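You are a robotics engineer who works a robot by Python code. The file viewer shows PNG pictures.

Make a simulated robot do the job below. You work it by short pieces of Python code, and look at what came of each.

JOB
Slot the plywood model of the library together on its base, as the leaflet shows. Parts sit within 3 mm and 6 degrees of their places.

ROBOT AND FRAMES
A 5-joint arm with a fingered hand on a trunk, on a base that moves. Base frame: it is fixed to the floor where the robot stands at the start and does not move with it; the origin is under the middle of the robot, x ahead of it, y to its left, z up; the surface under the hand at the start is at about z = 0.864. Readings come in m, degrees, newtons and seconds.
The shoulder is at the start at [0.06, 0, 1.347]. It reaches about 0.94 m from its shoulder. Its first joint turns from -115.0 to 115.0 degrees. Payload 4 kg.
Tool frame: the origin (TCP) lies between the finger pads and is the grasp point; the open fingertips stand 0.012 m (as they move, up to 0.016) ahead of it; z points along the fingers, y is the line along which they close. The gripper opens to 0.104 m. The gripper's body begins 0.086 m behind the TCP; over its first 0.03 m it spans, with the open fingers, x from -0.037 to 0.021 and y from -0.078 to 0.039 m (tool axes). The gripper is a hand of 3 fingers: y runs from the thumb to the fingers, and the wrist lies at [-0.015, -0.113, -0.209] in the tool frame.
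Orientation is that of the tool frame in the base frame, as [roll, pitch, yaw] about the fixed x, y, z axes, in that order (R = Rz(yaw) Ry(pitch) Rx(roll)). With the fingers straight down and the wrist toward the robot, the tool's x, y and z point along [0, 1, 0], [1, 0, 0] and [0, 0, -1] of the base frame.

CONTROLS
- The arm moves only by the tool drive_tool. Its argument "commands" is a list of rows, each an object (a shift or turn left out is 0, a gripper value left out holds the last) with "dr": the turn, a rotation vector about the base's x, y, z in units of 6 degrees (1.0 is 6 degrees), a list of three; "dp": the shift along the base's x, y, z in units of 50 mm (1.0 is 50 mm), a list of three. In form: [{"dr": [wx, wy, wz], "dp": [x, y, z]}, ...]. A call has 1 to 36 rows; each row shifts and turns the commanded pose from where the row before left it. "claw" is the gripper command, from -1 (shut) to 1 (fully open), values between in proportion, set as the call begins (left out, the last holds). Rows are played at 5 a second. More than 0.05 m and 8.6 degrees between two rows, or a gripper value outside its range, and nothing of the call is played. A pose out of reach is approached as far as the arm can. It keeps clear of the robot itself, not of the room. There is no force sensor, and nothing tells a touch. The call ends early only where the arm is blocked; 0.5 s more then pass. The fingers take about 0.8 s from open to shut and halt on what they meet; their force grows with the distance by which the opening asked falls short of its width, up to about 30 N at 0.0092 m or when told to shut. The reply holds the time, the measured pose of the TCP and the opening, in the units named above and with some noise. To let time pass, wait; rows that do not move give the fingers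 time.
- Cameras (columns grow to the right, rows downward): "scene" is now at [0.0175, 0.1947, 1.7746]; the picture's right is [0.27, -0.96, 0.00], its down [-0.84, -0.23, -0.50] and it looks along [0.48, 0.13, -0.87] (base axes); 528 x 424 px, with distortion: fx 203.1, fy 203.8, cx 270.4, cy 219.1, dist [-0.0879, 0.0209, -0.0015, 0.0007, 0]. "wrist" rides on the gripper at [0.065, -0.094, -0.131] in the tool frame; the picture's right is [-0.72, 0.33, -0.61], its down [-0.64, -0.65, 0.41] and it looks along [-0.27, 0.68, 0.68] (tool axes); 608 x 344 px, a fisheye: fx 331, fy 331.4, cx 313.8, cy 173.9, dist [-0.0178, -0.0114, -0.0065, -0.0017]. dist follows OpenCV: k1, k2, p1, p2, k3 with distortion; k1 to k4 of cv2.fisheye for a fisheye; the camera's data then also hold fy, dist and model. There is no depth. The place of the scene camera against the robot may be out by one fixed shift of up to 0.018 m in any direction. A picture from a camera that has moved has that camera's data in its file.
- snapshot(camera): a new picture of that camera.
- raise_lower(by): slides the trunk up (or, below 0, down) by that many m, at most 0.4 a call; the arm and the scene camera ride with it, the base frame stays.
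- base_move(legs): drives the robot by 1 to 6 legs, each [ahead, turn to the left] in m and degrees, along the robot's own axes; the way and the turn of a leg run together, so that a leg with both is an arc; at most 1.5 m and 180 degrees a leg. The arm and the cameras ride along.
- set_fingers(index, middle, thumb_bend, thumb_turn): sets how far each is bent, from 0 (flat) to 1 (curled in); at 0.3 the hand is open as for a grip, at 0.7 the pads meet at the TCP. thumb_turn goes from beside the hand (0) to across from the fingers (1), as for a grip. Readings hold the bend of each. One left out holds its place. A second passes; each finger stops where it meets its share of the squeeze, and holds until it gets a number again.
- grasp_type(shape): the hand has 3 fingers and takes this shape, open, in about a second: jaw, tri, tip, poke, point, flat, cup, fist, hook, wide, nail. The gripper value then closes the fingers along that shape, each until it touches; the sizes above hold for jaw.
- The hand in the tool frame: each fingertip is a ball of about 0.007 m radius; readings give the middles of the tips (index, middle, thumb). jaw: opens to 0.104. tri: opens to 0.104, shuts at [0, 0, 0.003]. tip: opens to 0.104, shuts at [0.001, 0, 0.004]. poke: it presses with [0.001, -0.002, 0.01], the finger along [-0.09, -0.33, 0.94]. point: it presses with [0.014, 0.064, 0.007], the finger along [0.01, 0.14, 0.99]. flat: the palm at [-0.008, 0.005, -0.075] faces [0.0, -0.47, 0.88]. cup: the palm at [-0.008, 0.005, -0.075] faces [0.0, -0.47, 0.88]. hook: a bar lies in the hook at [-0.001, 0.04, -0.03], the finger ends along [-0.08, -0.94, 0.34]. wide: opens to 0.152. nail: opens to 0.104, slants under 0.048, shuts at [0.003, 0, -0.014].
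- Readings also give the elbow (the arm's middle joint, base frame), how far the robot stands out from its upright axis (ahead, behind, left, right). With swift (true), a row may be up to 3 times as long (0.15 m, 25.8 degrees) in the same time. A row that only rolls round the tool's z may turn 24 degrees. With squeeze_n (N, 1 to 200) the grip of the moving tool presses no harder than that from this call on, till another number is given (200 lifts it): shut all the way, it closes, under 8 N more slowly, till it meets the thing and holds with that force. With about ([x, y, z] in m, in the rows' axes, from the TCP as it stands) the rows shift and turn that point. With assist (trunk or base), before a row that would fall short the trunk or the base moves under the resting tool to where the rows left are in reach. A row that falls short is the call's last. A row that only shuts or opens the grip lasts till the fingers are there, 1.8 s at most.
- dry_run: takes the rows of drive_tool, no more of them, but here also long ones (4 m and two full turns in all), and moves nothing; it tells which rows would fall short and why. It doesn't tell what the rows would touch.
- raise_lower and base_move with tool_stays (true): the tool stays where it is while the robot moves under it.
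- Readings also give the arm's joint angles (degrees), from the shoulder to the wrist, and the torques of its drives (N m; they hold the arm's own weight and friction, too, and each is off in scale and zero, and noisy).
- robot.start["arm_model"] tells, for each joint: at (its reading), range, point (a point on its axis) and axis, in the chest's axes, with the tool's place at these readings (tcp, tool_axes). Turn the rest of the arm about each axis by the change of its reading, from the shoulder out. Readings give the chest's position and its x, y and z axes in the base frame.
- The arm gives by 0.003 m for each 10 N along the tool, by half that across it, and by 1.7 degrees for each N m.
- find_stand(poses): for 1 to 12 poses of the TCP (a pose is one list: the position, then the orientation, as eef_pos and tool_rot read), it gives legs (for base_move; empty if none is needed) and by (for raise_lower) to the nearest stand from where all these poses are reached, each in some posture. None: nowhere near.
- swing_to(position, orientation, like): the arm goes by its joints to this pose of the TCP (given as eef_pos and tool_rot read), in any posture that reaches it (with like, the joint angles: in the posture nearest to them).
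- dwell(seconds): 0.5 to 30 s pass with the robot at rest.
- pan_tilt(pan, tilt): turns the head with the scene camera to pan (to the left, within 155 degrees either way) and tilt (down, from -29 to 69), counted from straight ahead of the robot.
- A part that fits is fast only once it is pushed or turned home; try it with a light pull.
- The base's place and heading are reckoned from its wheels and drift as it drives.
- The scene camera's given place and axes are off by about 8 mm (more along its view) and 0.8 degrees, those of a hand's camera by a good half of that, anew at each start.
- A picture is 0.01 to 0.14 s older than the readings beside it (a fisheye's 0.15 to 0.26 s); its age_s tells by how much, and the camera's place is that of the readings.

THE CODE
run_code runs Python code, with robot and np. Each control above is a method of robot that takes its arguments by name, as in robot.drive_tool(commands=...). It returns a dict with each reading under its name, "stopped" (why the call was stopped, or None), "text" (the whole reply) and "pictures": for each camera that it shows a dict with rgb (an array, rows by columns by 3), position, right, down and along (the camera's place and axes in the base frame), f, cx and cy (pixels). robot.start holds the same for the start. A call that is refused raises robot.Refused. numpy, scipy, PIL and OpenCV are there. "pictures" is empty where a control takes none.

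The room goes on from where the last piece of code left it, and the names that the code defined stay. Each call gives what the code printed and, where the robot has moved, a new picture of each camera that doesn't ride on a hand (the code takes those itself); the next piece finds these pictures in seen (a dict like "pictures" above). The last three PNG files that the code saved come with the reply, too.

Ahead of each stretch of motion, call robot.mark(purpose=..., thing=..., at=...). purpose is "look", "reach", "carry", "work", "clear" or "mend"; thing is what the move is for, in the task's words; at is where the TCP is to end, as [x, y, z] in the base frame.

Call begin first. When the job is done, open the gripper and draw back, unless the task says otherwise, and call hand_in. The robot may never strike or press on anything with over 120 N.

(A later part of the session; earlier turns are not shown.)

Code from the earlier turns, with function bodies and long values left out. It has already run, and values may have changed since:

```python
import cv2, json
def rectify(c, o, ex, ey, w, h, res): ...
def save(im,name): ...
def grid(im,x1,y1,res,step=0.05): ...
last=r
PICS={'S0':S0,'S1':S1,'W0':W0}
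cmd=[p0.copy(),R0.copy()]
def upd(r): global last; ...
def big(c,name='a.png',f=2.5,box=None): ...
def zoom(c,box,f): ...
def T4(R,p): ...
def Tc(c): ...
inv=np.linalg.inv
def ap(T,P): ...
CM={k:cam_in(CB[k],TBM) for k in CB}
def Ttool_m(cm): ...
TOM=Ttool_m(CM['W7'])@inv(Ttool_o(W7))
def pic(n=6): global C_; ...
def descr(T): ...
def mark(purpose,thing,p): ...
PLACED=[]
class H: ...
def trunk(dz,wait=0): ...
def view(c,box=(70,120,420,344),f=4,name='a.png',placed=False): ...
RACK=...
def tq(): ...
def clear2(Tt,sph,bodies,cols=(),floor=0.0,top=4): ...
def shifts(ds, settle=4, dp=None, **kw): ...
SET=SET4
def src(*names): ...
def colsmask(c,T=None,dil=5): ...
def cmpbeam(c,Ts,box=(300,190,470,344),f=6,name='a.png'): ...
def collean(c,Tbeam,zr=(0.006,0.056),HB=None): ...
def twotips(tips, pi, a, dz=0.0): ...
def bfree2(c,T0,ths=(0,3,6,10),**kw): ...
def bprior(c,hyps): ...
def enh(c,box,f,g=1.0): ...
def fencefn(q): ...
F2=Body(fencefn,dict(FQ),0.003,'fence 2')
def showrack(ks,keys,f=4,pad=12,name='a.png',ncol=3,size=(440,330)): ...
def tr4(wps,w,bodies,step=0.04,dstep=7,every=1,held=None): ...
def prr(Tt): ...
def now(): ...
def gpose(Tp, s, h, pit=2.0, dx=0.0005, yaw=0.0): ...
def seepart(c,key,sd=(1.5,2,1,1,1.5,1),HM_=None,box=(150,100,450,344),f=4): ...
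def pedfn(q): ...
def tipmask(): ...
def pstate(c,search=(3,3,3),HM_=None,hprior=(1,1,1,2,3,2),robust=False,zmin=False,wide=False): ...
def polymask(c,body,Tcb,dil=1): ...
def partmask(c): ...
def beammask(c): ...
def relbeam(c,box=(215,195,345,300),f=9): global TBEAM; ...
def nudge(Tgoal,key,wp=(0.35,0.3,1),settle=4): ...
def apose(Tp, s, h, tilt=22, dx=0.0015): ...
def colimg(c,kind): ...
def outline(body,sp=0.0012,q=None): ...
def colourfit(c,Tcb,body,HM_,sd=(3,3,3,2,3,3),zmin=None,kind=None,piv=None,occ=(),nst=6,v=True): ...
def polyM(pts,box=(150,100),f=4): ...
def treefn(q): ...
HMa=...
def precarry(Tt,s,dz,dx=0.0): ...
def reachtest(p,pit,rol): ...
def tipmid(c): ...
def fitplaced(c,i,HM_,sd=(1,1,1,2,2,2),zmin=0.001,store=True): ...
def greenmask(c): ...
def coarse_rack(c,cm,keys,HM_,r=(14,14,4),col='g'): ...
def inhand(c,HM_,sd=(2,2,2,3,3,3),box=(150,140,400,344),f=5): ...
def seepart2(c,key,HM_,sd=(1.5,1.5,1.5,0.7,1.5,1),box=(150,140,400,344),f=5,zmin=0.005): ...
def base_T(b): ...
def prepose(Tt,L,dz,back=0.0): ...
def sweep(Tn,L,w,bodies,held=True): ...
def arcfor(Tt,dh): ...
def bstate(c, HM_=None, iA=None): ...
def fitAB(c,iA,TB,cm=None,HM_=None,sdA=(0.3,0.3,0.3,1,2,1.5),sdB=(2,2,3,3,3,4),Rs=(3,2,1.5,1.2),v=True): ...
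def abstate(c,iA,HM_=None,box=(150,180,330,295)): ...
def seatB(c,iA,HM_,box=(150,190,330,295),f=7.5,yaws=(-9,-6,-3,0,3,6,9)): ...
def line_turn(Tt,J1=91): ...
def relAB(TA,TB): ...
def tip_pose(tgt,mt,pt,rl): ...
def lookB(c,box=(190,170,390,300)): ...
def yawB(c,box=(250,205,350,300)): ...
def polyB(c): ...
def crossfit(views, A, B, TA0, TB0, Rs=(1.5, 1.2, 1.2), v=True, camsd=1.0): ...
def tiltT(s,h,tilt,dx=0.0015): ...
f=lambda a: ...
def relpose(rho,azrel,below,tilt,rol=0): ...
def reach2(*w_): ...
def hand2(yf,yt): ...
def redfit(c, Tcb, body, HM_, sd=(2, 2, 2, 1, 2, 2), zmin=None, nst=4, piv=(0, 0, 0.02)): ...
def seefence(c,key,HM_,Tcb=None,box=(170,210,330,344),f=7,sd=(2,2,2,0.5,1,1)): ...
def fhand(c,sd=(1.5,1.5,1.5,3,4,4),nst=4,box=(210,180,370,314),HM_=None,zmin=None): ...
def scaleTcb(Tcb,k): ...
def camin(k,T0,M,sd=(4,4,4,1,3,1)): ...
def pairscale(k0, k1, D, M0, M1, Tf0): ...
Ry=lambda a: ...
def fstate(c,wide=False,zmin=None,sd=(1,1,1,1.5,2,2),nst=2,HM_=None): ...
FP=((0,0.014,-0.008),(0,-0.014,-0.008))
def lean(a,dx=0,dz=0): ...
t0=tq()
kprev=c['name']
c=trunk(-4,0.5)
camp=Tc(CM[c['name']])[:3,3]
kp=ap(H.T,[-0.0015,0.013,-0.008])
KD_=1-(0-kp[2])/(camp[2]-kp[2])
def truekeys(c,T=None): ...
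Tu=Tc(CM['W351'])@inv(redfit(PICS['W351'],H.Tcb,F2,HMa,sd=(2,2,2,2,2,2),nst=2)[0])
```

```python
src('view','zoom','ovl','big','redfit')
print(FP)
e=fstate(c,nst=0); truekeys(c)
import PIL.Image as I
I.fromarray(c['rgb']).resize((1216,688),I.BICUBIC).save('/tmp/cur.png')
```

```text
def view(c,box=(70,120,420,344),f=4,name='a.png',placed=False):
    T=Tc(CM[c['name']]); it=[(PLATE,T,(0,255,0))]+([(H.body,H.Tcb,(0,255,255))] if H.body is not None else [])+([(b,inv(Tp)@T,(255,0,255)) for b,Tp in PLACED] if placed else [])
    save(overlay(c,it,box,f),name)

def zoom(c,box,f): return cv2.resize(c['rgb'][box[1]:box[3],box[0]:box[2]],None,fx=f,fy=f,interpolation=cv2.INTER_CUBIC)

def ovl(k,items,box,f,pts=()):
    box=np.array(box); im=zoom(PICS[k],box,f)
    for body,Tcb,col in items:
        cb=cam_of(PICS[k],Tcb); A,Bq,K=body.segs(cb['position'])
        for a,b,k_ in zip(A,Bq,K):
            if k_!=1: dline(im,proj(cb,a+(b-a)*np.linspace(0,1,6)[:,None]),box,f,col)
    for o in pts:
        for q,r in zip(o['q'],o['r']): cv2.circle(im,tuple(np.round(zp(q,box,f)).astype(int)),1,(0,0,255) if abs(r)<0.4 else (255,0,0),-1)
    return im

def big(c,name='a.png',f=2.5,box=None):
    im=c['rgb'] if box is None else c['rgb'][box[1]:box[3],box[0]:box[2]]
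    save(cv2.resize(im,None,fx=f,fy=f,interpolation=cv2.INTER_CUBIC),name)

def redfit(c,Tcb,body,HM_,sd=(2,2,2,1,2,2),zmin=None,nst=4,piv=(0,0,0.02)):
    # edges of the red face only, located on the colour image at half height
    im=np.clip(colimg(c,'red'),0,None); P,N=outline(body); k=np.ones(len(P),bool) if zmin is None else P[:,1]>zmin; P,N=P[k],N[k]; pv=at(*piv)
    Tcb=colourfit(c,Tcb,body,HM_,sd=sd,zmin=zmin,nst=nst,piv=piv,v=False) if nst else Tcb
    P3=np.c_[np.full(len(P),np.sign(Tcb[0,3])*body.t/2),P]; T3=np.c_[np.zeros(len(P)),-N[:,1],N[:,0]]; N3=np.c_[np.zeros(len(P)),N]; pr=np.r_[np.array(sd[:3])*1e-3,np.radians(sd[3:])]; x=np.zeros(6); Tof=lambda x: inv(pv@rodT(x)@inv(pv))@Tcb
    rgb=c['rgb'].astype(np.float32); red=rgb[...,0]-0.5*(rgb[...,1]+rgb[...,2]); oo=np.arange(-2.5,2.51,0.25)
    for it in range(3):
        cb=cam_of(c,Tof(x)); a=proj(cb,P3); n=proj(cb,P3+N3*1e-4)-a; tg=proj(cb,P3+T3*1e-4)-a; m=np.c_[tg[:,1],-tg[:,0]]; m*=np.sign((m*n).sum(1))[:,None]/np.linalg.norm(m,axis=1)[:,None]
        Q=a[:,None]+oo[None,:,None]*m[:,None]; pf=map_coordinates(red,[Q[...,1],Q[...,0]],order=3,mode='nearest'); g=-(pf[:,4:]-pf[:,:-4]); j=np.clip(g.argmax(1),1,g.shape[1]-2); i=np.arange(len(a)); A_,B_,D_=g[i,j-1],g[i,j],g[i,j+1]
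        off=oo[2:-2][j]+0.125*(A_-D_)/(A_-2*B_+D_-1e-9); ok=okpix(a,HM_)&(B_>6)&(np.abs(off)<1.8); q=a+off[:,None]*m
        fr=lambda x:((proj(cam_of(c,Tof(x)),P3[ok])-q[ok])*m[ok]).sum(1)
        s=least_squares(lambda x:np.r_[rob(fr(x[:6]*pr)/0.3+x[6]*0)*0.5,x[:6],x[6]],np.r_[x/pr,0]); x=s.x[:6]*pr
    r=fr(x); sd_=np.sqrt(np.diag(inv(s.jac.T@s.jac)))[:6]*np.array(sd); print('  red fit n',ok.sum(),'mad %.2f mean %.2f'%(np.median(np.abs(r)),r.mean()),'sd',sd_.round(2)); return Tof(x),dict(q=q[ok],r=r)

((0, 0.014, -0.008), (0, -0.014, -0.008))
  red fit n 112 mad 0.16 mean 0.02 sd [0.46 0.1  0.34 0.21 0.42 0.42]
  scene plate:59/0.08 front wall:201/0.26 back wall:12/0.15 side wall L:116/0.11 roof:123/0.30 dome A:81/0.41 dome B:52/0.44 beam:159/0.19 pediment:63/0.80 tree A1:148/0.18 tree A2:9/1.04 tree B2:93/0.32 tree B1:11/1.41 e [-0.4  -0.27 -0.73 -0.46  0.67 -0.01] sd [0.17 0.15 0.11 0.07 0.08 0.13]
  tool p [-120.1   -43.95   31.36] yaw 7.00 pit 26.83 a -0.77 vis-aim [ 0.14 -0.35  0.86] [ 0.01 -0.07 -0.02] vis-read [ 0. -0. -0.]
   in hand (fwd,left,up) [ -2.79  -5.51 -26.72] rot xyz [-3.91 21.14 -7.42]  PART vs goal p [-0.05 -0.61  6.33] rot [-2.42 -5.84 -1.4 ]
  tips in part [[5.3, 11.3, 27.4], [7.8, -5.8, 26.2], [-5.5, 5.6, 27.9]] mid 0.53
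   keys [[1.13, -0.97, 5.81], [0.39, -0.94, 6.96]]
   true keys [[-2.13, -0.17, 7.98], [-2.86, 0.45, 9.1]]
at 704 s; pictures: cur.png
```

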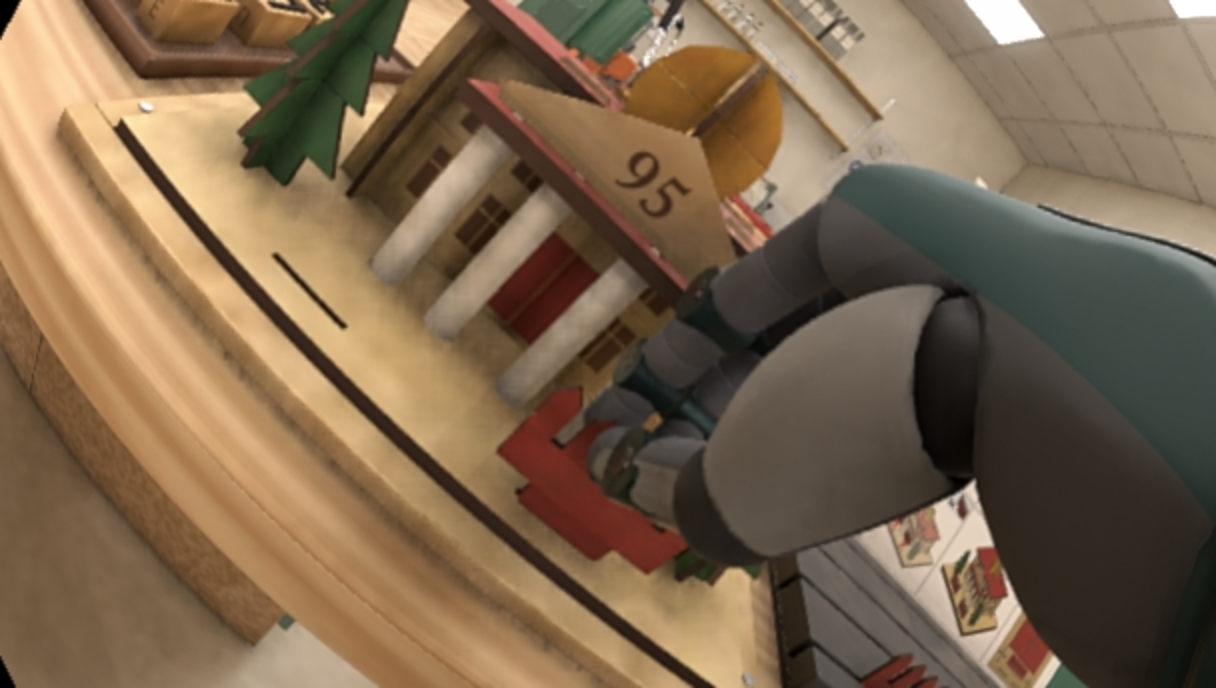

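```python
p=now()[0]
mark('mend','right fence',p+np.array([0.003,-0.0004,0.0015]))
c=shifts([(0,0,1.8),(3.1,-0.4,1.8)])
e=fstate(c,nst=0); truekeys(c); print(tq()-t0)
big(c,'a.png',f=5,box=(220,160,400,310))
```

```text
W353 t 705.2  tq [-0.3, -15.22, 1.18, -1.02, 0.06]
  red fit n 118 mad 0.19 mean 0.04 sd [0.46 0.11 0.34 0.21 0.4  0.43]
  scene plate:63/0.08 front wall:211/0.22 back wall:20/0.35 side wall L:119/0.10 roof:122/0.25 dome A:84/0.52 dome B:54/0.75 beam:165/0.26 pediment:52/0.80 tree A1:153/0.17 tree A2:12/1.05 tree B2:97/0.28 tree B1:20/1.34 e [-2.04 -0.84 -0.26 -0.44  0.54 -0.14] sd [0.17 0.15 0.1  0.07 0.07 0.13]
  tool p [-116.36  -44.44   32.53] yaw 6.99 pit 26.75 a -0.86 vis-aim [ 0.64 -0.09 -0.63] [-0.09  0.07  0.04] vis-read [ 0.8 -0.7 -1.2]
   in hand (fwd,left,up) [ -3.01  -5.29 -26.77] rot xyz [-3.55 21.35 -7.19]  PART vs goal p [ 3.46 -0.95  7.35] rot [-2.23 -5.55 -1.15]
  tips in part [[5.5, 11.2, 27.5], [7.9, -5.9, 26.4], [-5.4, 5.6, 28.0]] mid 0.66
   keys [[4.54, -1.28, 6.87], [3.92, -1.25, 7.93]]
   true keys [[1.29, -0.48, 9.04], [0.69, 0.14, 10.07]]
[ 0.05  0.18 -0.14  0.07 -0.01]
at 705 s; pictures: scene, a.png
```

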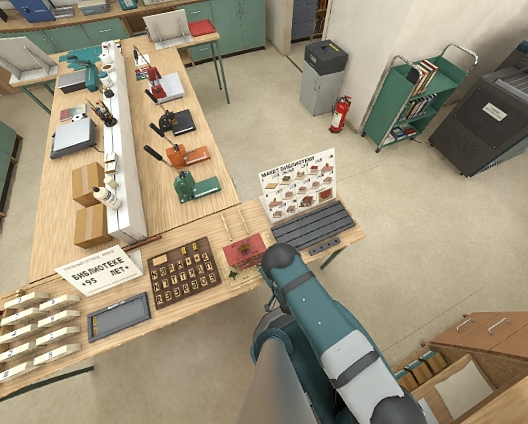

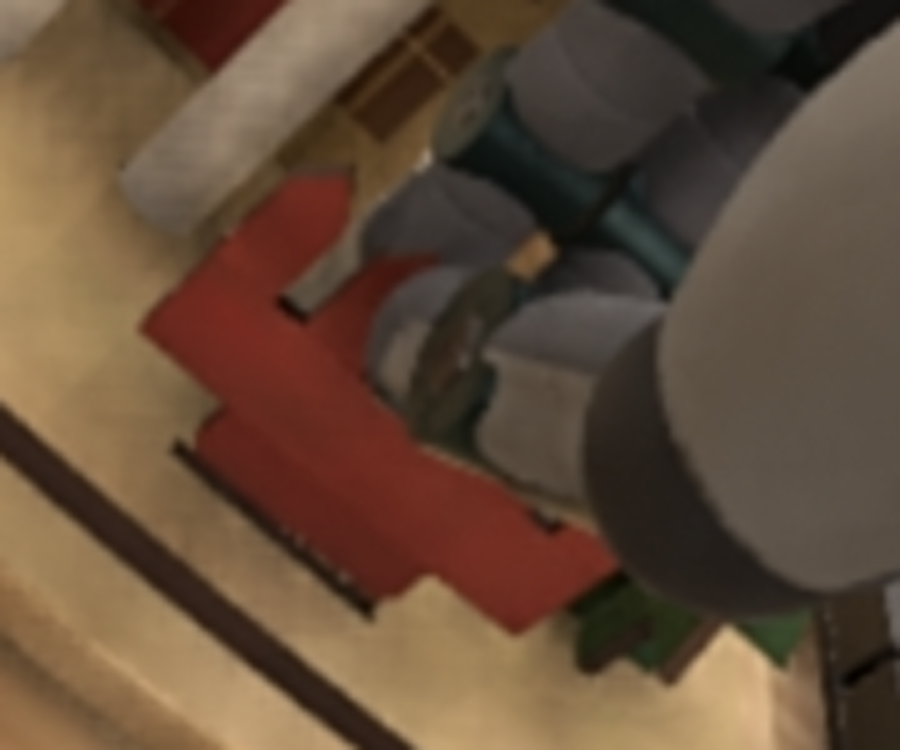

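```python
mark('carry','right fence',now()[0]+np.array([-0.0009,0,-0.005]))
c=shifts([(-0.9,0.1,0.0)])
e=fstate(c,nst=0); truekeys(c); print(tq()-t0)
big(c,'a.png',f=5,box=(220,160,400,310))
```

```text
W354 t 706.3  tq [-0.22, -15.54, 1.13, -1.07, 0.07]
  red fit n 120 mad 0.21 mean 0.03 sd [0.45 0.1  0.32 0.21 0.43 0.38]
  scene plate:62/0.09 front wall:203/0.23 back wall:18/0.26 side wall L:124/0.12 roof:120/0.26 dome A:87/0.39 dome B:53/0.54 beam:162/0.21 pediment:52/0.63 tree A1:149/0.20 tree A2:10/1.12 tree B2:100/0.29 tree B1:15/1.39 e [-1.32 -0.53 -0.74 -0.48  0.59  0.16] sd [0.17 0.15 0.1  0.07 0.07 0.13]
  tool p [-118.13  -44.41   32.05] yaw 6.93 pit 26.76 a -0.82 vis-aim [-0.88 -0.07 -0.48] [ 0.04 -0.   -0.06] vis-read [-0.1  0.6 -0.8]
   in hand (fwd,left,up) [ -2.79  -5.37 -26.77] rot xyz [-3.73 20.94 -7.19]  PART vs goal p [ 1.89 -0.96  6.97] rot [-2.34 -5.96 -1.22]
  tips in part [[5.5, 11.2, 27.4], [7.9, -5.9, 26.2], [-5.4, 5.6, 27.9]] mid 0.64
   keys [[3.04, -1.31, 6.46], [2.39, -1.28, 7.57]]
   true keys [[-0.21, -0.51, 8.63], [-0.85, 0.11, 9.72]]
[ 0.13 -0.14 -0.19  0.02  0.  ]
at 706 s; pictures: scene, a.png
```

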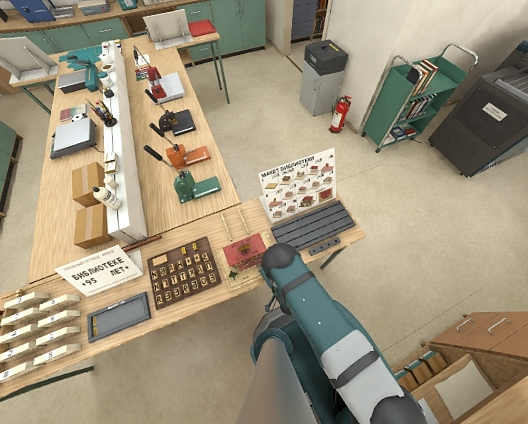

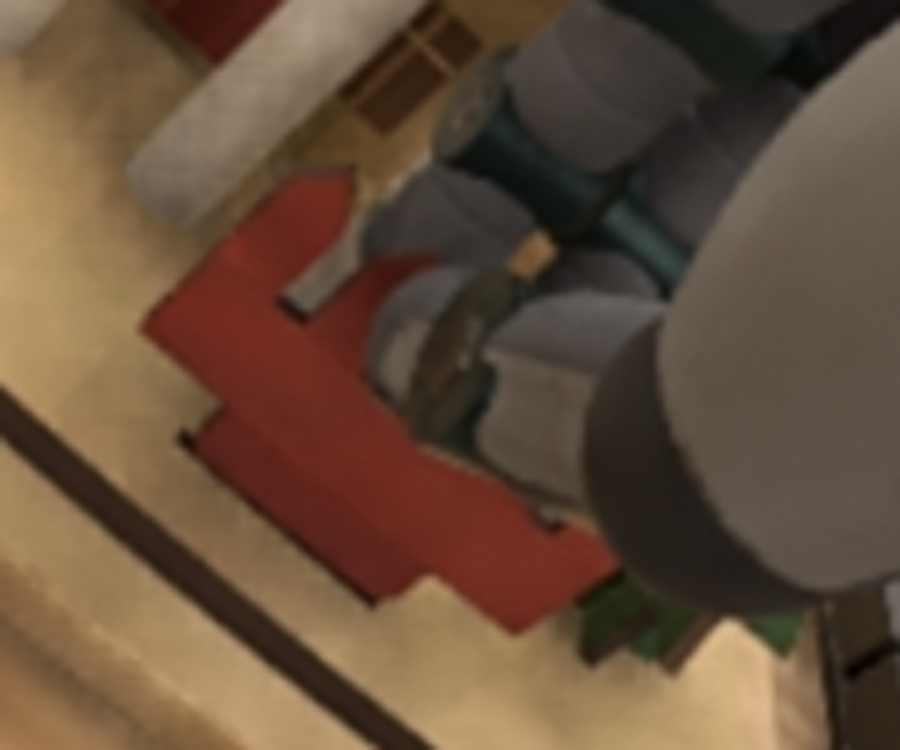

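```python
c=trunk(-3.5)
e=fstate(c,nst=0,zmin=-0.003); truekeys(c); print(tq()-t0)
big(c,'a.png',f=5,box=(220,160,400,310))
```

```text
W355 t 707.0   trunk -3.5 read -2.6 dJ [ 0.   0.2 -0.2  0.2  0. ] tq [-0.41, -15.38, 1.33, -1.06, 0.08]
  red fit n 90 mad 0.17 mean 0.01 sd [0.46 0.11 0.34 0.24 0.56 0.43]
  scene plate:75/0.11 front wall:201/0.23 back wall:19/0.31 side wall L:128/0.12 roof:95/0.43 dome A:85/0.42 dome B:53/0.46 beam:125/0.24 pediment:53/0.77 tree A1:145/0.19 tree A2:10/1.17 tree B2:94/0.31 tree B1:14/1.42 e [-1.54 -0.29 -0.16 -0.43  0.6   0.02] sd [0.18 0.15 0.12 0.07 0.08 0.13]
  tool p [-117.53  -44.3    29.61] yaw 6.92 pit 26.80 a -0.83 vis-aim [0.61 0.11 1.06] [-0.01 -0.04 -0.01] vis-read [ 0.2 -0.9  1.6]
   in hand (fwd,left,up) [ -2.71  -5.43 -26.89] rot xyz [-3.78 20.68 -7.27]  PART vs goal p [ 2.64 -0.91  4.46] rot [-2.37 -6.27 -1.33]
  tips in part [[5.5, 11.2, 27.5], [7.9, -5.9, 26.3], [-5.4, 5.6, 28.1]] mid 0.64
   keys [[3.87, -1.26, 3.95], [3.16, -1.23, 5.07]]
   true keys [[0.61, -0.46, 6.12], [-0.09, 0.17, 7.22]]
[-0.06  0.02  0.01  0.03  0.01]
at 707 s; pictures: scene, a.png
```

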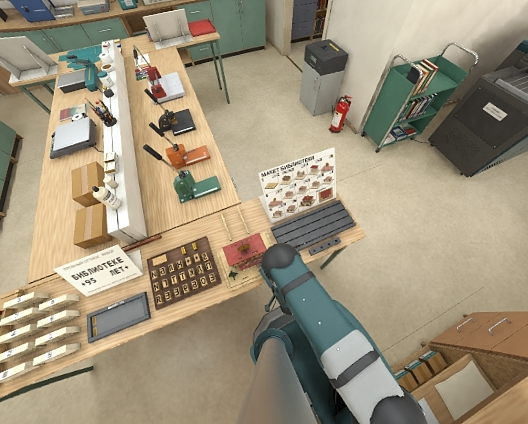

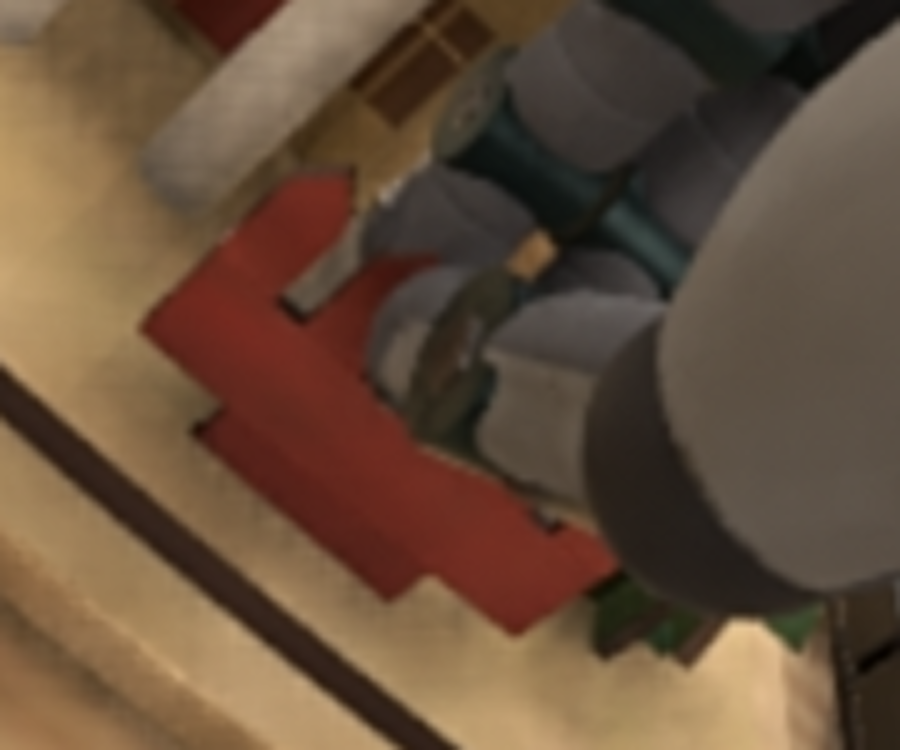

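```python
Tt=TOM@T4(cmd[1],cmd[0])
for dz in (0,-2,-3,-4,-5,-6.5):
    T1=T4(np.eye(3),[0,0,dz*1e-3])@Tt
    print(dz,'closed',clear2(T1,hand2(0.0134,0.003),PLACED,SET,top=2),' open',clear2(T1,hand2(0.017,-0.006),PLACED,SET,top=2))
save(np.hstack([cv2.resize(PICS['W355']['rgb'][100:260,260:420],None,fx=5,fy=5,interpolation=cv2.INTER_CUBIC)]),'a.png')
```

```text
0 closed [(4.4, 'beam', 'middle'), (16.4, 'col0', 'middle')]  open [(2.5, 'beam', 'middle'), (14.7, 'col0', 'middle')]
-2 closed [(3.8, 'beam', 'middle'), (16.2, 'col0', 'middle')]  open [(2.3, 'beam', 'middle'), (14.3, 'col0', 'middle')]
-3 closed [(3.5, 'beam', 'middle'), (16.1, 'col0', 'middle')]  open [(1.9, 'beam', 'middle'), (13.7, 'floor', 'thumb')]
-4 closed [(3.4, 'beam', 'middle'), (16.0, 'col0', 'middle')]  open [(1.7, 'beam', 'middle'), (12.7, 'floor', 'thumb')]
-5 closed [(3.3, 'beam', 'middle'), (15.7, 'col0', 'middle')]  open [(1.5, 'beam', 'middle'), (11.7, 'floor', 'thumb')]
-6.5 closed [(3.3, 'beam', 'middle'), (14.3, 'floor', 'thumb')]  open [(1.4, 'beam', 'middle'), (10.2, 'floor', 'thumb')]
at 707 s; pictures: a.png
```

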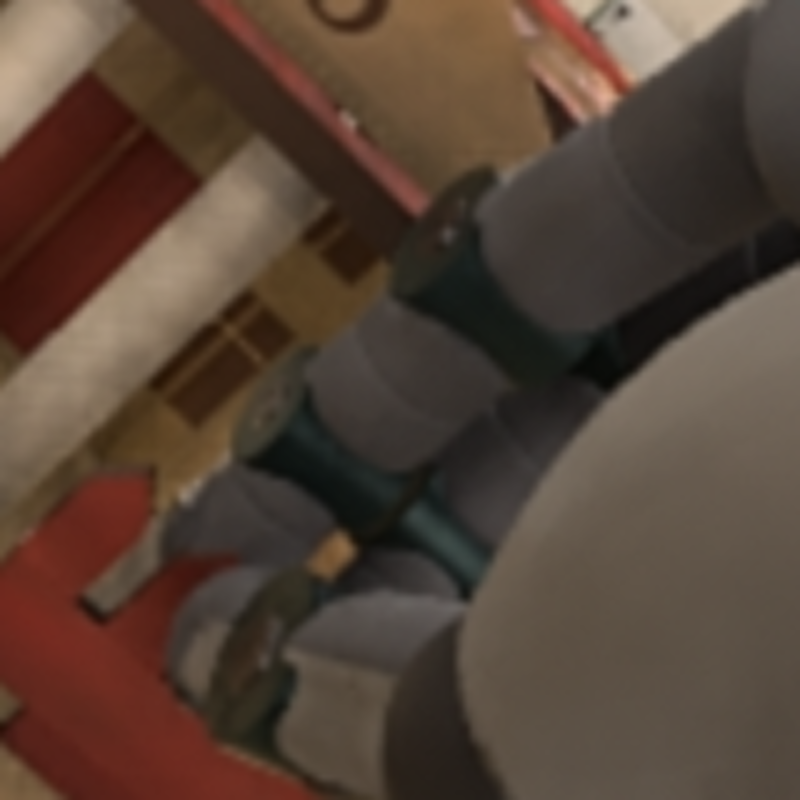

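```python
c=trunk(-3.5)
e=fstate(c,nst=0,zmin=0.0); truekeys(c); print(tq()-t0)
big(c,'a.png',f=4,box=(180,80,420,310))
```

```text
W356 t 707.5   trunk -3.5 read -5.8 dJ [0. 0. 0. 0. 0.] tq [-0.34, -15.71, 0.96, -0.98, 0.08]
  red fit n 71 mad 0.17 mean 0.02 sd [0.6  0.15 0.57 0.38 1.18 0.79]
  scene plate:75/0.12 front wall:193/0.19 back wall:16/0.28 side wall L:127/0.12 roof:95/0.39 dome A:78/0.45 dome B:53/0.42 beam:123/0.15 pediment:78/1.05 tree A1:144/0.19 tree A2:8/1.10 tree B2:91/0.36 tree B1:5/0.78 e [ 0.77  0.08 -0.96 -0.46  0.5  -0.1 ] sd [0.18 0.15 0.12 0.07 0.08 0.13]
  tool p [-117.3   -44.34   28.12] yaw 7.00 pit 26.76 a -0.77 vis-aim [ 0.23 -0.04  2.01] [0.05 0.05 0.1 ] vis-read [0.1 0.5 1.6]
   in hand (fwd,left,up) [ -2.53  -5.43 -26.89] rot xyz [-3.95 20.32 -7.21]  PART vs goal p [ 3.02 -0.9   3.04] rot [-2.46 -6.59 -1.21]
  tips in part [[5.5, 11.1, 27.4], [7.9, -5.9, 26.1], [-5.4, 5.5, 28.0]] mid 0.65
   keys [[4.26, -1.27, 2.51], [3.61, -1.23, 3.68]]
   true keys [[1.0, -0.47, 4.69], [0.35, 0.16, 5.83]]
[ 0.01 -0.31 -0.36  0.11  0.01]
at 708 s; pictures: scene, a.png
```

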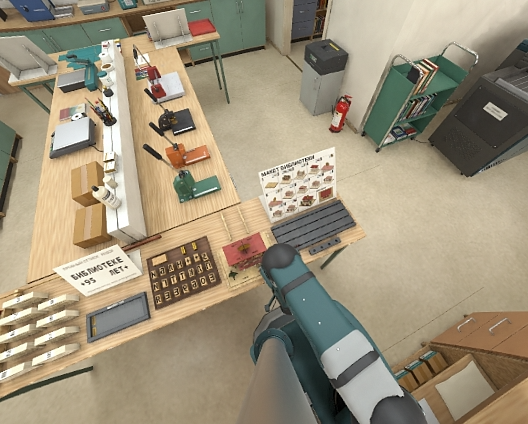

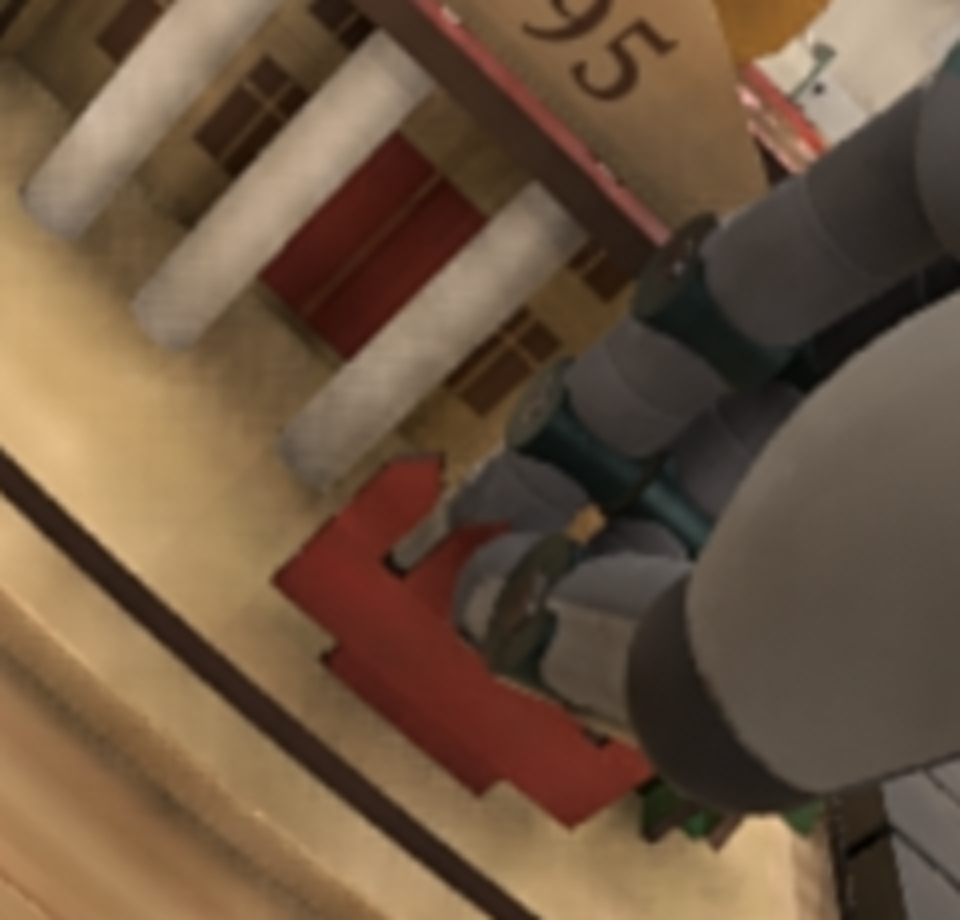

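```python
r=upd(robot.dwell(seconds=0.5)); c=pic()
e=fstate(c,nst=0,zmin=0.0); truekeys(c); print(tq()-t0, last['bend'], last['chest position'])
big(c,'a.png',f=4,box=(180,80,420,310))
```

```text
red fit n 68 mad 0.18 mean 0.00 sd [0.58 0.15 0.55 0.38 1.24 0.78]
  scene plate:62/0.09 front wall:195/0.19 back wall:16/0.33 side wall L:128/0.12 roof:88/0.71 dome A:82/0.52 dome B:54/0.40 beam:151/0.17 pediment:55/1.02 tree A1:141/0.18 tree A2:10/1.26 tree B2:80/0.25 tree B1:8/1.32 e [-0.19 -0.23 -0.27 -0.44  0.51  0.02] sd [0.18 0.15 0.13 0.07 0.09 0.14]
  tool p [-117.21  -44.26   25.12] yaw 6.99 pit 26.77 a -0.80  vis-read [-0.1  0.1 -3.1]
   in hand (fwd,left,up) [ -2.76  -5.45 -26.91] rot xyz [-3.81 21.17 -6.97]  PART vs goal p [ 2.91 -0.87 -0.08] rot [-2.46 -5.75 -0.97]
  tips in part [[5.3, 11.2, 27.6], [7.7, -5.9, 26.4], [-5.6, 5.6, 28.1]] mid 0.46
   keys [[3.98, -1.23, -0.62], [3.44, -1.2, 0.56]]
   true keys [[0.72, -0.43, 1.55], [0.2, 0.19, 2.7]]
[-0.05  0.07 -0.04  0.01  0.02] [0.63, 0.65, 0.74, 1.0] [-0.0688, -0.0585, 1.4533]
at 708 s; pictures: scene, a.png
```

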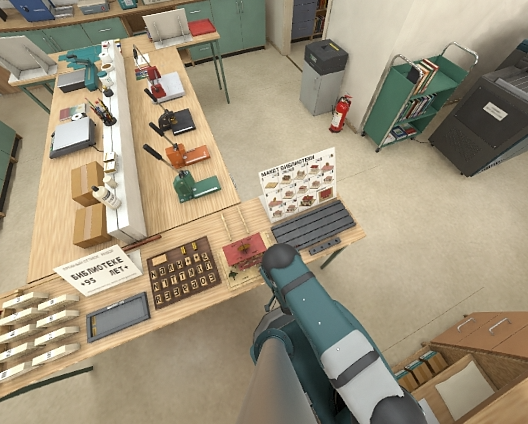

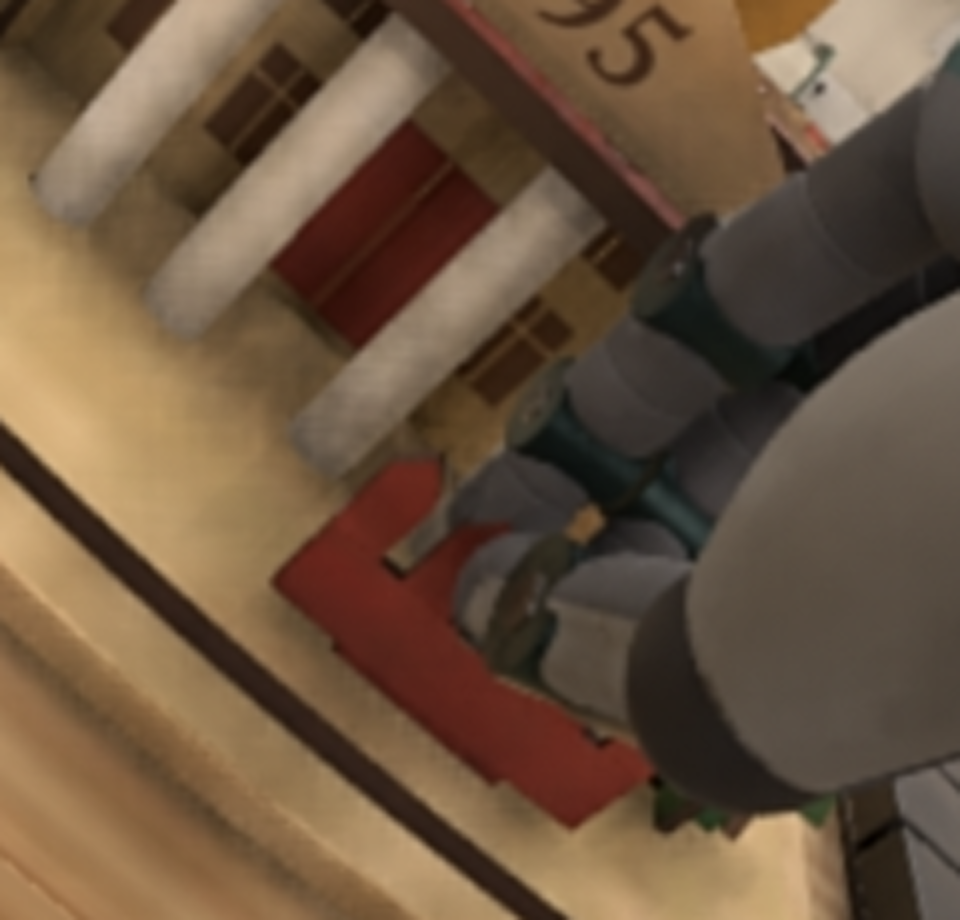

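```python
mark('clear','right fence',now()[0]+np.array([-0.03,0,0.03]))
r=upd(robot.set_fingers(index=0.61,middle=0.63,thumb_bend=0.69)); c=pic()
print(r['bend'],r['fingertips'],tq()-t0)
big(c,'a.png',f=4,box=(180,80,420,310))
```

```text
[0.61, 0.62, 0.68, 1.0] [[0.0059, 0.019, 0.0036], [-0.011, 0.0167, 0.0049], [-0.0017, -0.0115, 0.0028]] [-0.05 -0.16 -0.04  0.02  0.  ]
at 709 s; pictures: scene, a.png
```

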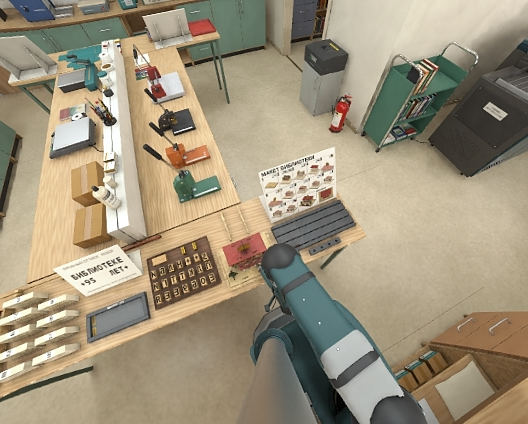

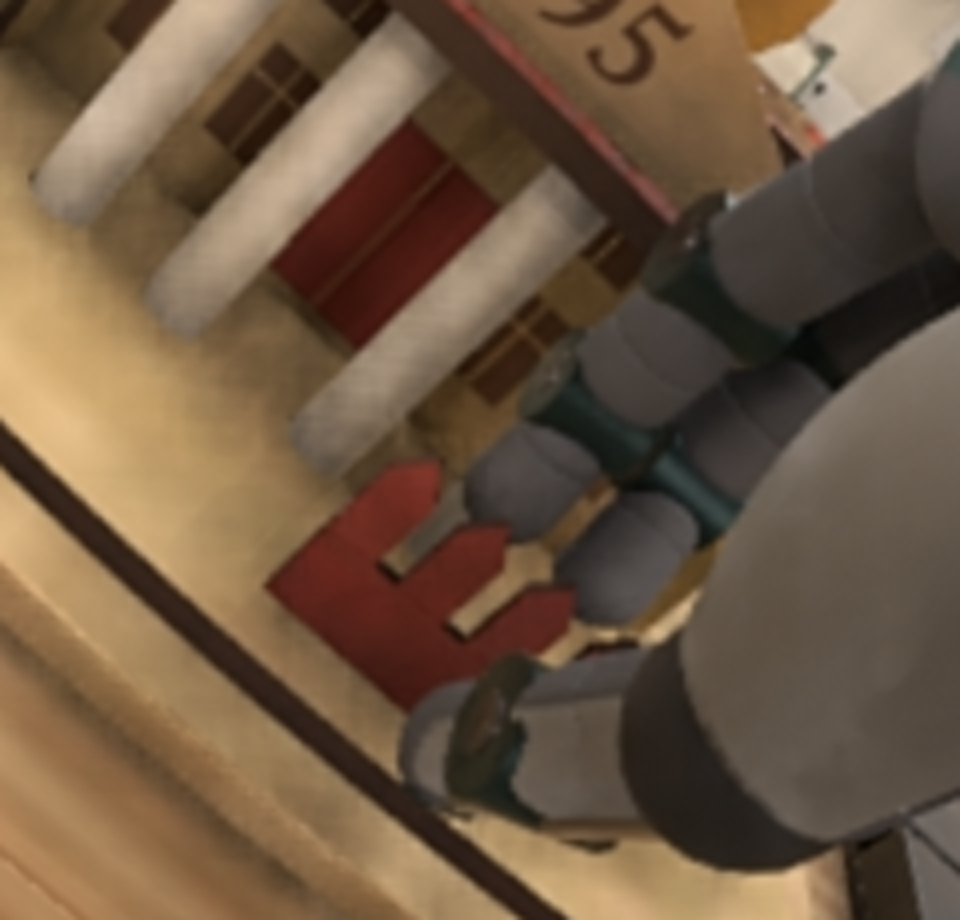

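```python
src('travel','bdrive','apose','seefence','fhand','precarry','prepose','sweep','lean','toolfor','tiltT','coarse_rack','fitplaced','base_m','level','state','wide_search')
H.body=None
Tt=TOM@T4(cmd[1],cmd[0])
for d in ((0,0,0),(-1,0,5),(-2,0,10),(-3,0,15),(-5,0,18),(-12,0,21),(-20,0,23),(-35,0,25)):
    T1=T4(np.eye(3),np.array(d)*1e-3)@Tt
    print(d,clear2(T1,hand2(0.019,-0.0115),PLACED+[(F2,H.goal)],SET,top=3))
print(RACK['F1'][1].round(4))
```

```text
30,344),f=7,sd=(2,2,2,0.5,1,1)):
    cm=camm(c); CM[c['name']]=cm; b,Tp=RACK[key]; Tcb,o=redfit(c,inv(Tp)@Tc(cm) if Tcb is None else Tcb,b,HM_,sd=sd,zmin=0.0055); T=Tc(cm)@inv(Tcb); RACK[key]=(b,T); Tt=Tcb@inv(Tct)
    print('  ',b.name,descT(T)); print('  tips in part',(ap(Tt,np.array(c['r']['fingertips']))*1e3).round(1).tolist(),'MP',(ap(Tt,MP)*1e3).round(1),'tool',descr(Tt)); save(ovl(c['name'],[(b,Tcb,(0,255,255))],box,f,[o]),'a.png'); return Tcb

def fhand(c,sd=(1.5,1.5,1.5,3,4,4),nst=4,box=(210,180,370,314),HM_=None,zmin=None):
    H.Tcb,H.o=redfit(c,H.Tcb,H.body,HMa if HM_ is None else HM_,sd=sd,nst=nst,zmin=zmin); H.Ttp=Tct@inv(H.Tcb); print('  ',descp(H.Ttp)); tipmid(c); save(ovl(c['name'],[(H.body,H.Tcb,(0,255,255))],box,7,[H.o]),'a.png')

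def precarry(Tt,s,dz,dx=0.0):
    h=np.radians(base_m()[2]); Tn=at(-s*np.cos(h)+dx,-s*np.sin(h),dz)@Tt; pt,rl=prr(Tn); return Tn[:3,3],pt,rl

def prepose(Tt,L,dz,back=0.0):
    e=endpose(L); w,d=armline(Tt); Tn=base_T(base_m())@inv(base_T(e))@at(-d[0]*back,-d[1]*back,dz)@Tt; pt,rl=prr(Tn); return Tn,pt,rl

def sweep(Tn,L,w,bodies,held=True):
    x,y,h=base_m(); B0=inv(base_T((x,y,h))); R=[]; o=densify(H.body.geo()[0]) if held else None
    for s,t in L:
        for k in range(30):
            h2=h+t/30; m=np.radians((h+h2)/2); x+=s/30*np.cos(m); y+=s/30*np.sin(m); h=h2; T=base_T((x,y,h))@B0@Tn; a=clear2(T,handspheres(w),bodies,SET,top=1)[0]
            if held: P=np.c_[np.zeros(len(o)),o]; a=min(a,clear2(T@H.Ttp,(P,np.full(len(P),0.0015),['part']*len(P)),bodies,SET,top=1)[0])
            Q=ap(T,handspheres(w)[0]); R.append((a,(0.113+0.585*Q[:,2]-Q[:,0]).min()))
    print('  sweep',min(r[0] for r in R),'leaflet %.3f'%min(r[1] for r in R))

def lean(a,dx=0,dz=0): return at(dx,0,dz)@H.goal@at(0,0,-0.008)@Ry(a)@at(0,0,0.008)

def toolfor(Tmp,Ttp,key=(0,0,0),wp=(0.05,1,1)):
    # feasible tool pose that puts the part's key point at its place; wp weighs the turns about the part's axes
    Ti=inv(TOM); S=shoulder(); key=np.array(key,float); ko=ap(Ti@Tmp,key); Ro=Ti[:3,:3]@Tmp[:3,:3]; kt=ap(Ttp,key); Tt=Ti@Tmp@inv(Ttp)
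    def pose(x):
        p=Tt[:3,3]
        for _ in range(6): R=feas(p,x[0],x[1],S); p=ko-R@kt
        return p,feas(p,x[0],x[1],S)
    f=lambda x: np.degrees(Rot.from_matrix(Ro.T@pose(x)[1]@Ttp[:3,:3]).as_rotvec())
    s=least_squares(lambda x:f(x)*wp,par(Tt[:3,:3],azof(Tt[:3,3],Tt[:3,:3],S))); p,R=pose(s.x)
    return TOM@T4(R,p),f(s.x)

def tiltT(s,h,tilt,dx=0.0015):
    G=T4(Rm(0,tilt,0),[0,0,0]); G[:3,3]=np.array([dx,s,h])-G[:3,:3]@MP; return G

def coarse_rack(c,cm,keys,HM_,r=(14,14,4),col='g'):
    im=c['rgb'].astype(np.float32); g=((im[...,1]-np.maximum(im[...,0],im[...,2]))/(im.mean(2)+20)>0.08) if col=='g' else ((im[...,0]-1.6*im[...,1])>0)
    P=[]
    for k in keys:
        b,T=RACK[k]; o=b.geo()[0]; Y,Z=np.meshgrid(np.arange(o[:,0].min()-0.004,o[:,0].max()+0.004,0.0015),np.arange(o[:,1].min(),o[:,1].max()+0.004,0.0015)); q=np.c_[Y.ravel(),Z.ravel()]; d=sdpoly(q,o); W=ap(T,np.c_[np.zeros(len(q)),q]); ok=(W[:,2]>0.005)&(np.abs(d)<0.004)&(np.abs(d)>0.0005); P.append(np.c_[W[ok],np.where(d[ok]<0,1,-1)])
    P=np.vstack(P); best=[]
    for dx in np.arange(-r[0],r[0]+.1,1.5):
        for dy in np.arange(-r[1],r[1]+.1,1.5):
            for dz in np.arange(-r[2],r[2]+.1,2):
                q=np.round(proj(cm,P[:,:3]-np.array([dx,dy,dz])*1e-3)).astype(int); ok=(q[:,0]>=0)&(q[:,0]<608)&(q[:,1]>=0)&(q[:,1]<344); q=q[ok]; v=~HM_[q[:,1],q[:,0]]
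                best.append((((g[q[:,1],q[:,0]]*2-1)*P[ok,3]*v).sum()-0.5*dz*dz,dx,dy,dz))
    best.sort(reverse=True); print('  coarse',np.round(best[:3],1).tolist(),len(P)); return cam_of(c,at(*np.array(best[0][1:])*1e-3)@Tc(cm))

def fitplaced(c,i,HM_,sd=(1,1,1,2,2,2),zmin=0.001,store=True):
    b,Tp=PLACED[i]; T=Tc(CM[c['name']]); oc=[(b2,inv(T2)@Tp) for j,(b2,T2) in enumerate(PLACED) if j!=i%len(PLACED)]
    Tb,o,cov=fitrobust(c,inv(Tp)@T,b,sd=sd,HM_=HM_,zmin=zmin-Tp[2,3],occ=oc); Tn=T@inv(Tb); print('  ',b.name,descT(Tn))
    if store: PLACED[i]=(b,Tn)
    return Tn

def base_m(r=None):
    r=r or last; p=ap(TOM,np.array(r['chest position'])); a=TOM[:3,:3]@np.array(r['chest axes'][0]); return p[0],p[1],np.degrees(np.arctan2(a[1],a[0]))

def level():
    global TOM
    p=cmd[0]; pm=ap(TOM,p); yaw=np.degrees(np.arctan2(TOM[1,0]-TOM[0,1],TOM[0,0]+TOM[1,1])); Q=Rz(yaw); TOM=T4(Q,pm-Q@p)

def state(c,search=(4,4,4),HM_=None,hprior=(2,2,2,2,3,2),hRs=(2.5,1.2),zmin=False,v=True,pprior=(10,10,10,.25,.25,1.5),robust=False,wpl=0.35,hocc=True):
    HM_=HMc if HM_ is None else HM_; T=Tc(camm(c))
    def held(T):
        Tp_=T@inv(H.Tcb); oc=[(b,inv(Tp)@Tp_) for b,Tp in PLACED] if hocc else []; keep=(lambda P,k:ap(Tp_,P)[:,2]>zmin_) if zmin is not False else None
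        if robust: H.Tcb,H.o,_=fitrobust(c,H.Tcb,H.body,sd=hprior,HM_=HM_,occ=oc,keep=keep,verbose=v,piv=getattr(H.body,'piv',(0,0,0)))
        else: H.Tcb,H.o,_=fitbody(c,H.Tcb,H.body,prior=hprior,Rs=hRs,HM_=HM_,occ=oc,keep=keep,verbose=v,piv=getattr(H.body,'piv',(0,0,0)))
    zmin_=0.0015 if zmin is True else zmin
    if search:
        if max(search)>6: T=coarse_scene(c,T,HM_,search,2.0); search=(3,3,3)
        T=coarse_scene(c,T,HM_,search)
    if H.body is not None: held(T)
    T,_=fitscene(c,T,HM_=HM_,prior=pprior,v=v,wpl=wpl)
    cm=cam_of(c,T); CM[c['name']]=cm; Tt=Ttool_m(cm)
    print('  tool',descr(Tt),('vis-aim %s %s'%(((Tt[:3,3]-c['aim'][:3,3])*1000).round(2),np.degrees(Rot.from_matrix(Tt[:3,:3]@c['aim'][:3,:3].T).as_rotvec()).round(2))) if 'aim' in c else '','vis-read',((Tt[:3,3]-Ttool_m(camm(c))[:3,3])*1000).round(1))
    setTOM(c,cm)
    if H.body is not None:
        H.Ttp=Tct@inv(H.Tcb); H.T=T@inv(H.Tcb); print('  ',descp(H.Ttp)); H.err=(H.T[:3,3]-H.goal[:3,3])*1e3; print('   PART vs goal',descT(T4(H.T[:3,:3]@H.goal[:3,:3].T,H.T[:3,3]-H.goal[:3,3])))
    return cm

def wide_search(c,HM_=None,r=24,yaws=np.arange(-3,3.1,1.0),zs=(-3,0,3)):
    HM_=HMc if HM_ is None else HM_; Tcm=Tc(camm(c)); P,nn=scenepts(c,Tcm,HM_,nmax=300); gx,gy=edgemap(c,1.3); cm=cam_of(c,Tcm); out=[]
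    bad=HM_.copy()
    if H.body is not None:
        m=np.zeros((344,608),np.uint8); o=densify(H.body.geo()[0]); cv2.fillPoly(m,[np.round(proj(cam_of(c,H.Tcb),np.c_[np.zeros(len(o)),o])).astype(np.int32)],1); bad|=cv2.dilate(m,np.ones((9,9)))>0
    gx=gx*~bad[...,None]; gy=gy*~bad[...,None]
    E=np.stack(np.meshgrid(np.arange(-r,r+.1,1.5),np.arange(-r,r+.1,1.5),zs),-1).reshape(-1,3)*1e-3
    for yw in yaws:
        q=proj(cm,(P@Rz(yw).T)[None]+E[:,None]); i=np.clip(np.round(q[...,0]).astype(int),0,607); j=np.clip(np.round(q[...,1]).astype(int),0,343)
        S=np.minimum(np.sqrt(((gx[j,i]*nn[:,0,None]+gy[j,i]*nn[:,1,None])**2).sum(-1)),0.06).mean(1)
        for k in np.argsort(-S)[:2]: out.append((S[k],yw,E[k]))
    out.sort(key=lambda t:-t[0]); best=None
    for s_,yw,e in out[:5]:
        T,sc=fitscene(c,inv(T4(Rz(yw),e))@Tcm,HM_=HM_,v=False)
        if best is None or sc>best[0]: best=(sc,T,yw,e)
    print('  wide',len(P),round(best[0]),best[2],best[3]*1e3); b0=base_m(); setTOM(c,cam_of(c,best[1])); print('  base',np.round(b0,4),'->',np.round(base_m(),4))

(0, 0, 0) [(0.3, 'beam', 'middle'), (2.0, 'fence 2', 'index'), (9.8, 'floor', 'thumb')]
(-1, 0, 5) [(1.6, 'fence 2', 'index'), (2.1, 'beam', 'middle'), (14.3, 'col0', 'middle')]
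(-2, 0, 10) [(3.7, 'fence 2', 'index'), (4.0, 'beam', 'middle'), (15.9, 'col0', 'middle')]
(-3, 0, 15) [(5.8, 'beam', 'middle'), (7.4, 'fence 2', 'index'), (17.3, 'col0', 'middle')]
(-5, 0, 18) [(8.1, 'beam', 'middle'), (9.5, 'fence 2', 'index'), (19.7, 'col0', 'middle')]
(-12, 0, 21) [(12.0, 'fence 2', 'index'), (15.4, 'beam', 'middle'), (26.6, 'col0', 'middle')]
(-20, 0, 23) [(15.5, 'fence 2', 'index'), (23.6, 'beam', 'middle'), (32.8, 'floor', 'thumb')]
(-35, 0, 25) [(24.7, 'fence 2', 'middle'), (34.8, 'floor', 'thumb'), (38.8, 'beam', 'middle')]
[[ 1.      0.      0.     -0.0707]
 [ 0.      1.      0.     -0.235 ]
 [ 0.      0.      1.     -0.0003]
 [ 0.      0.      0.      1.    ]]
at 709 s; pictures: none, as the robot has not moved
```

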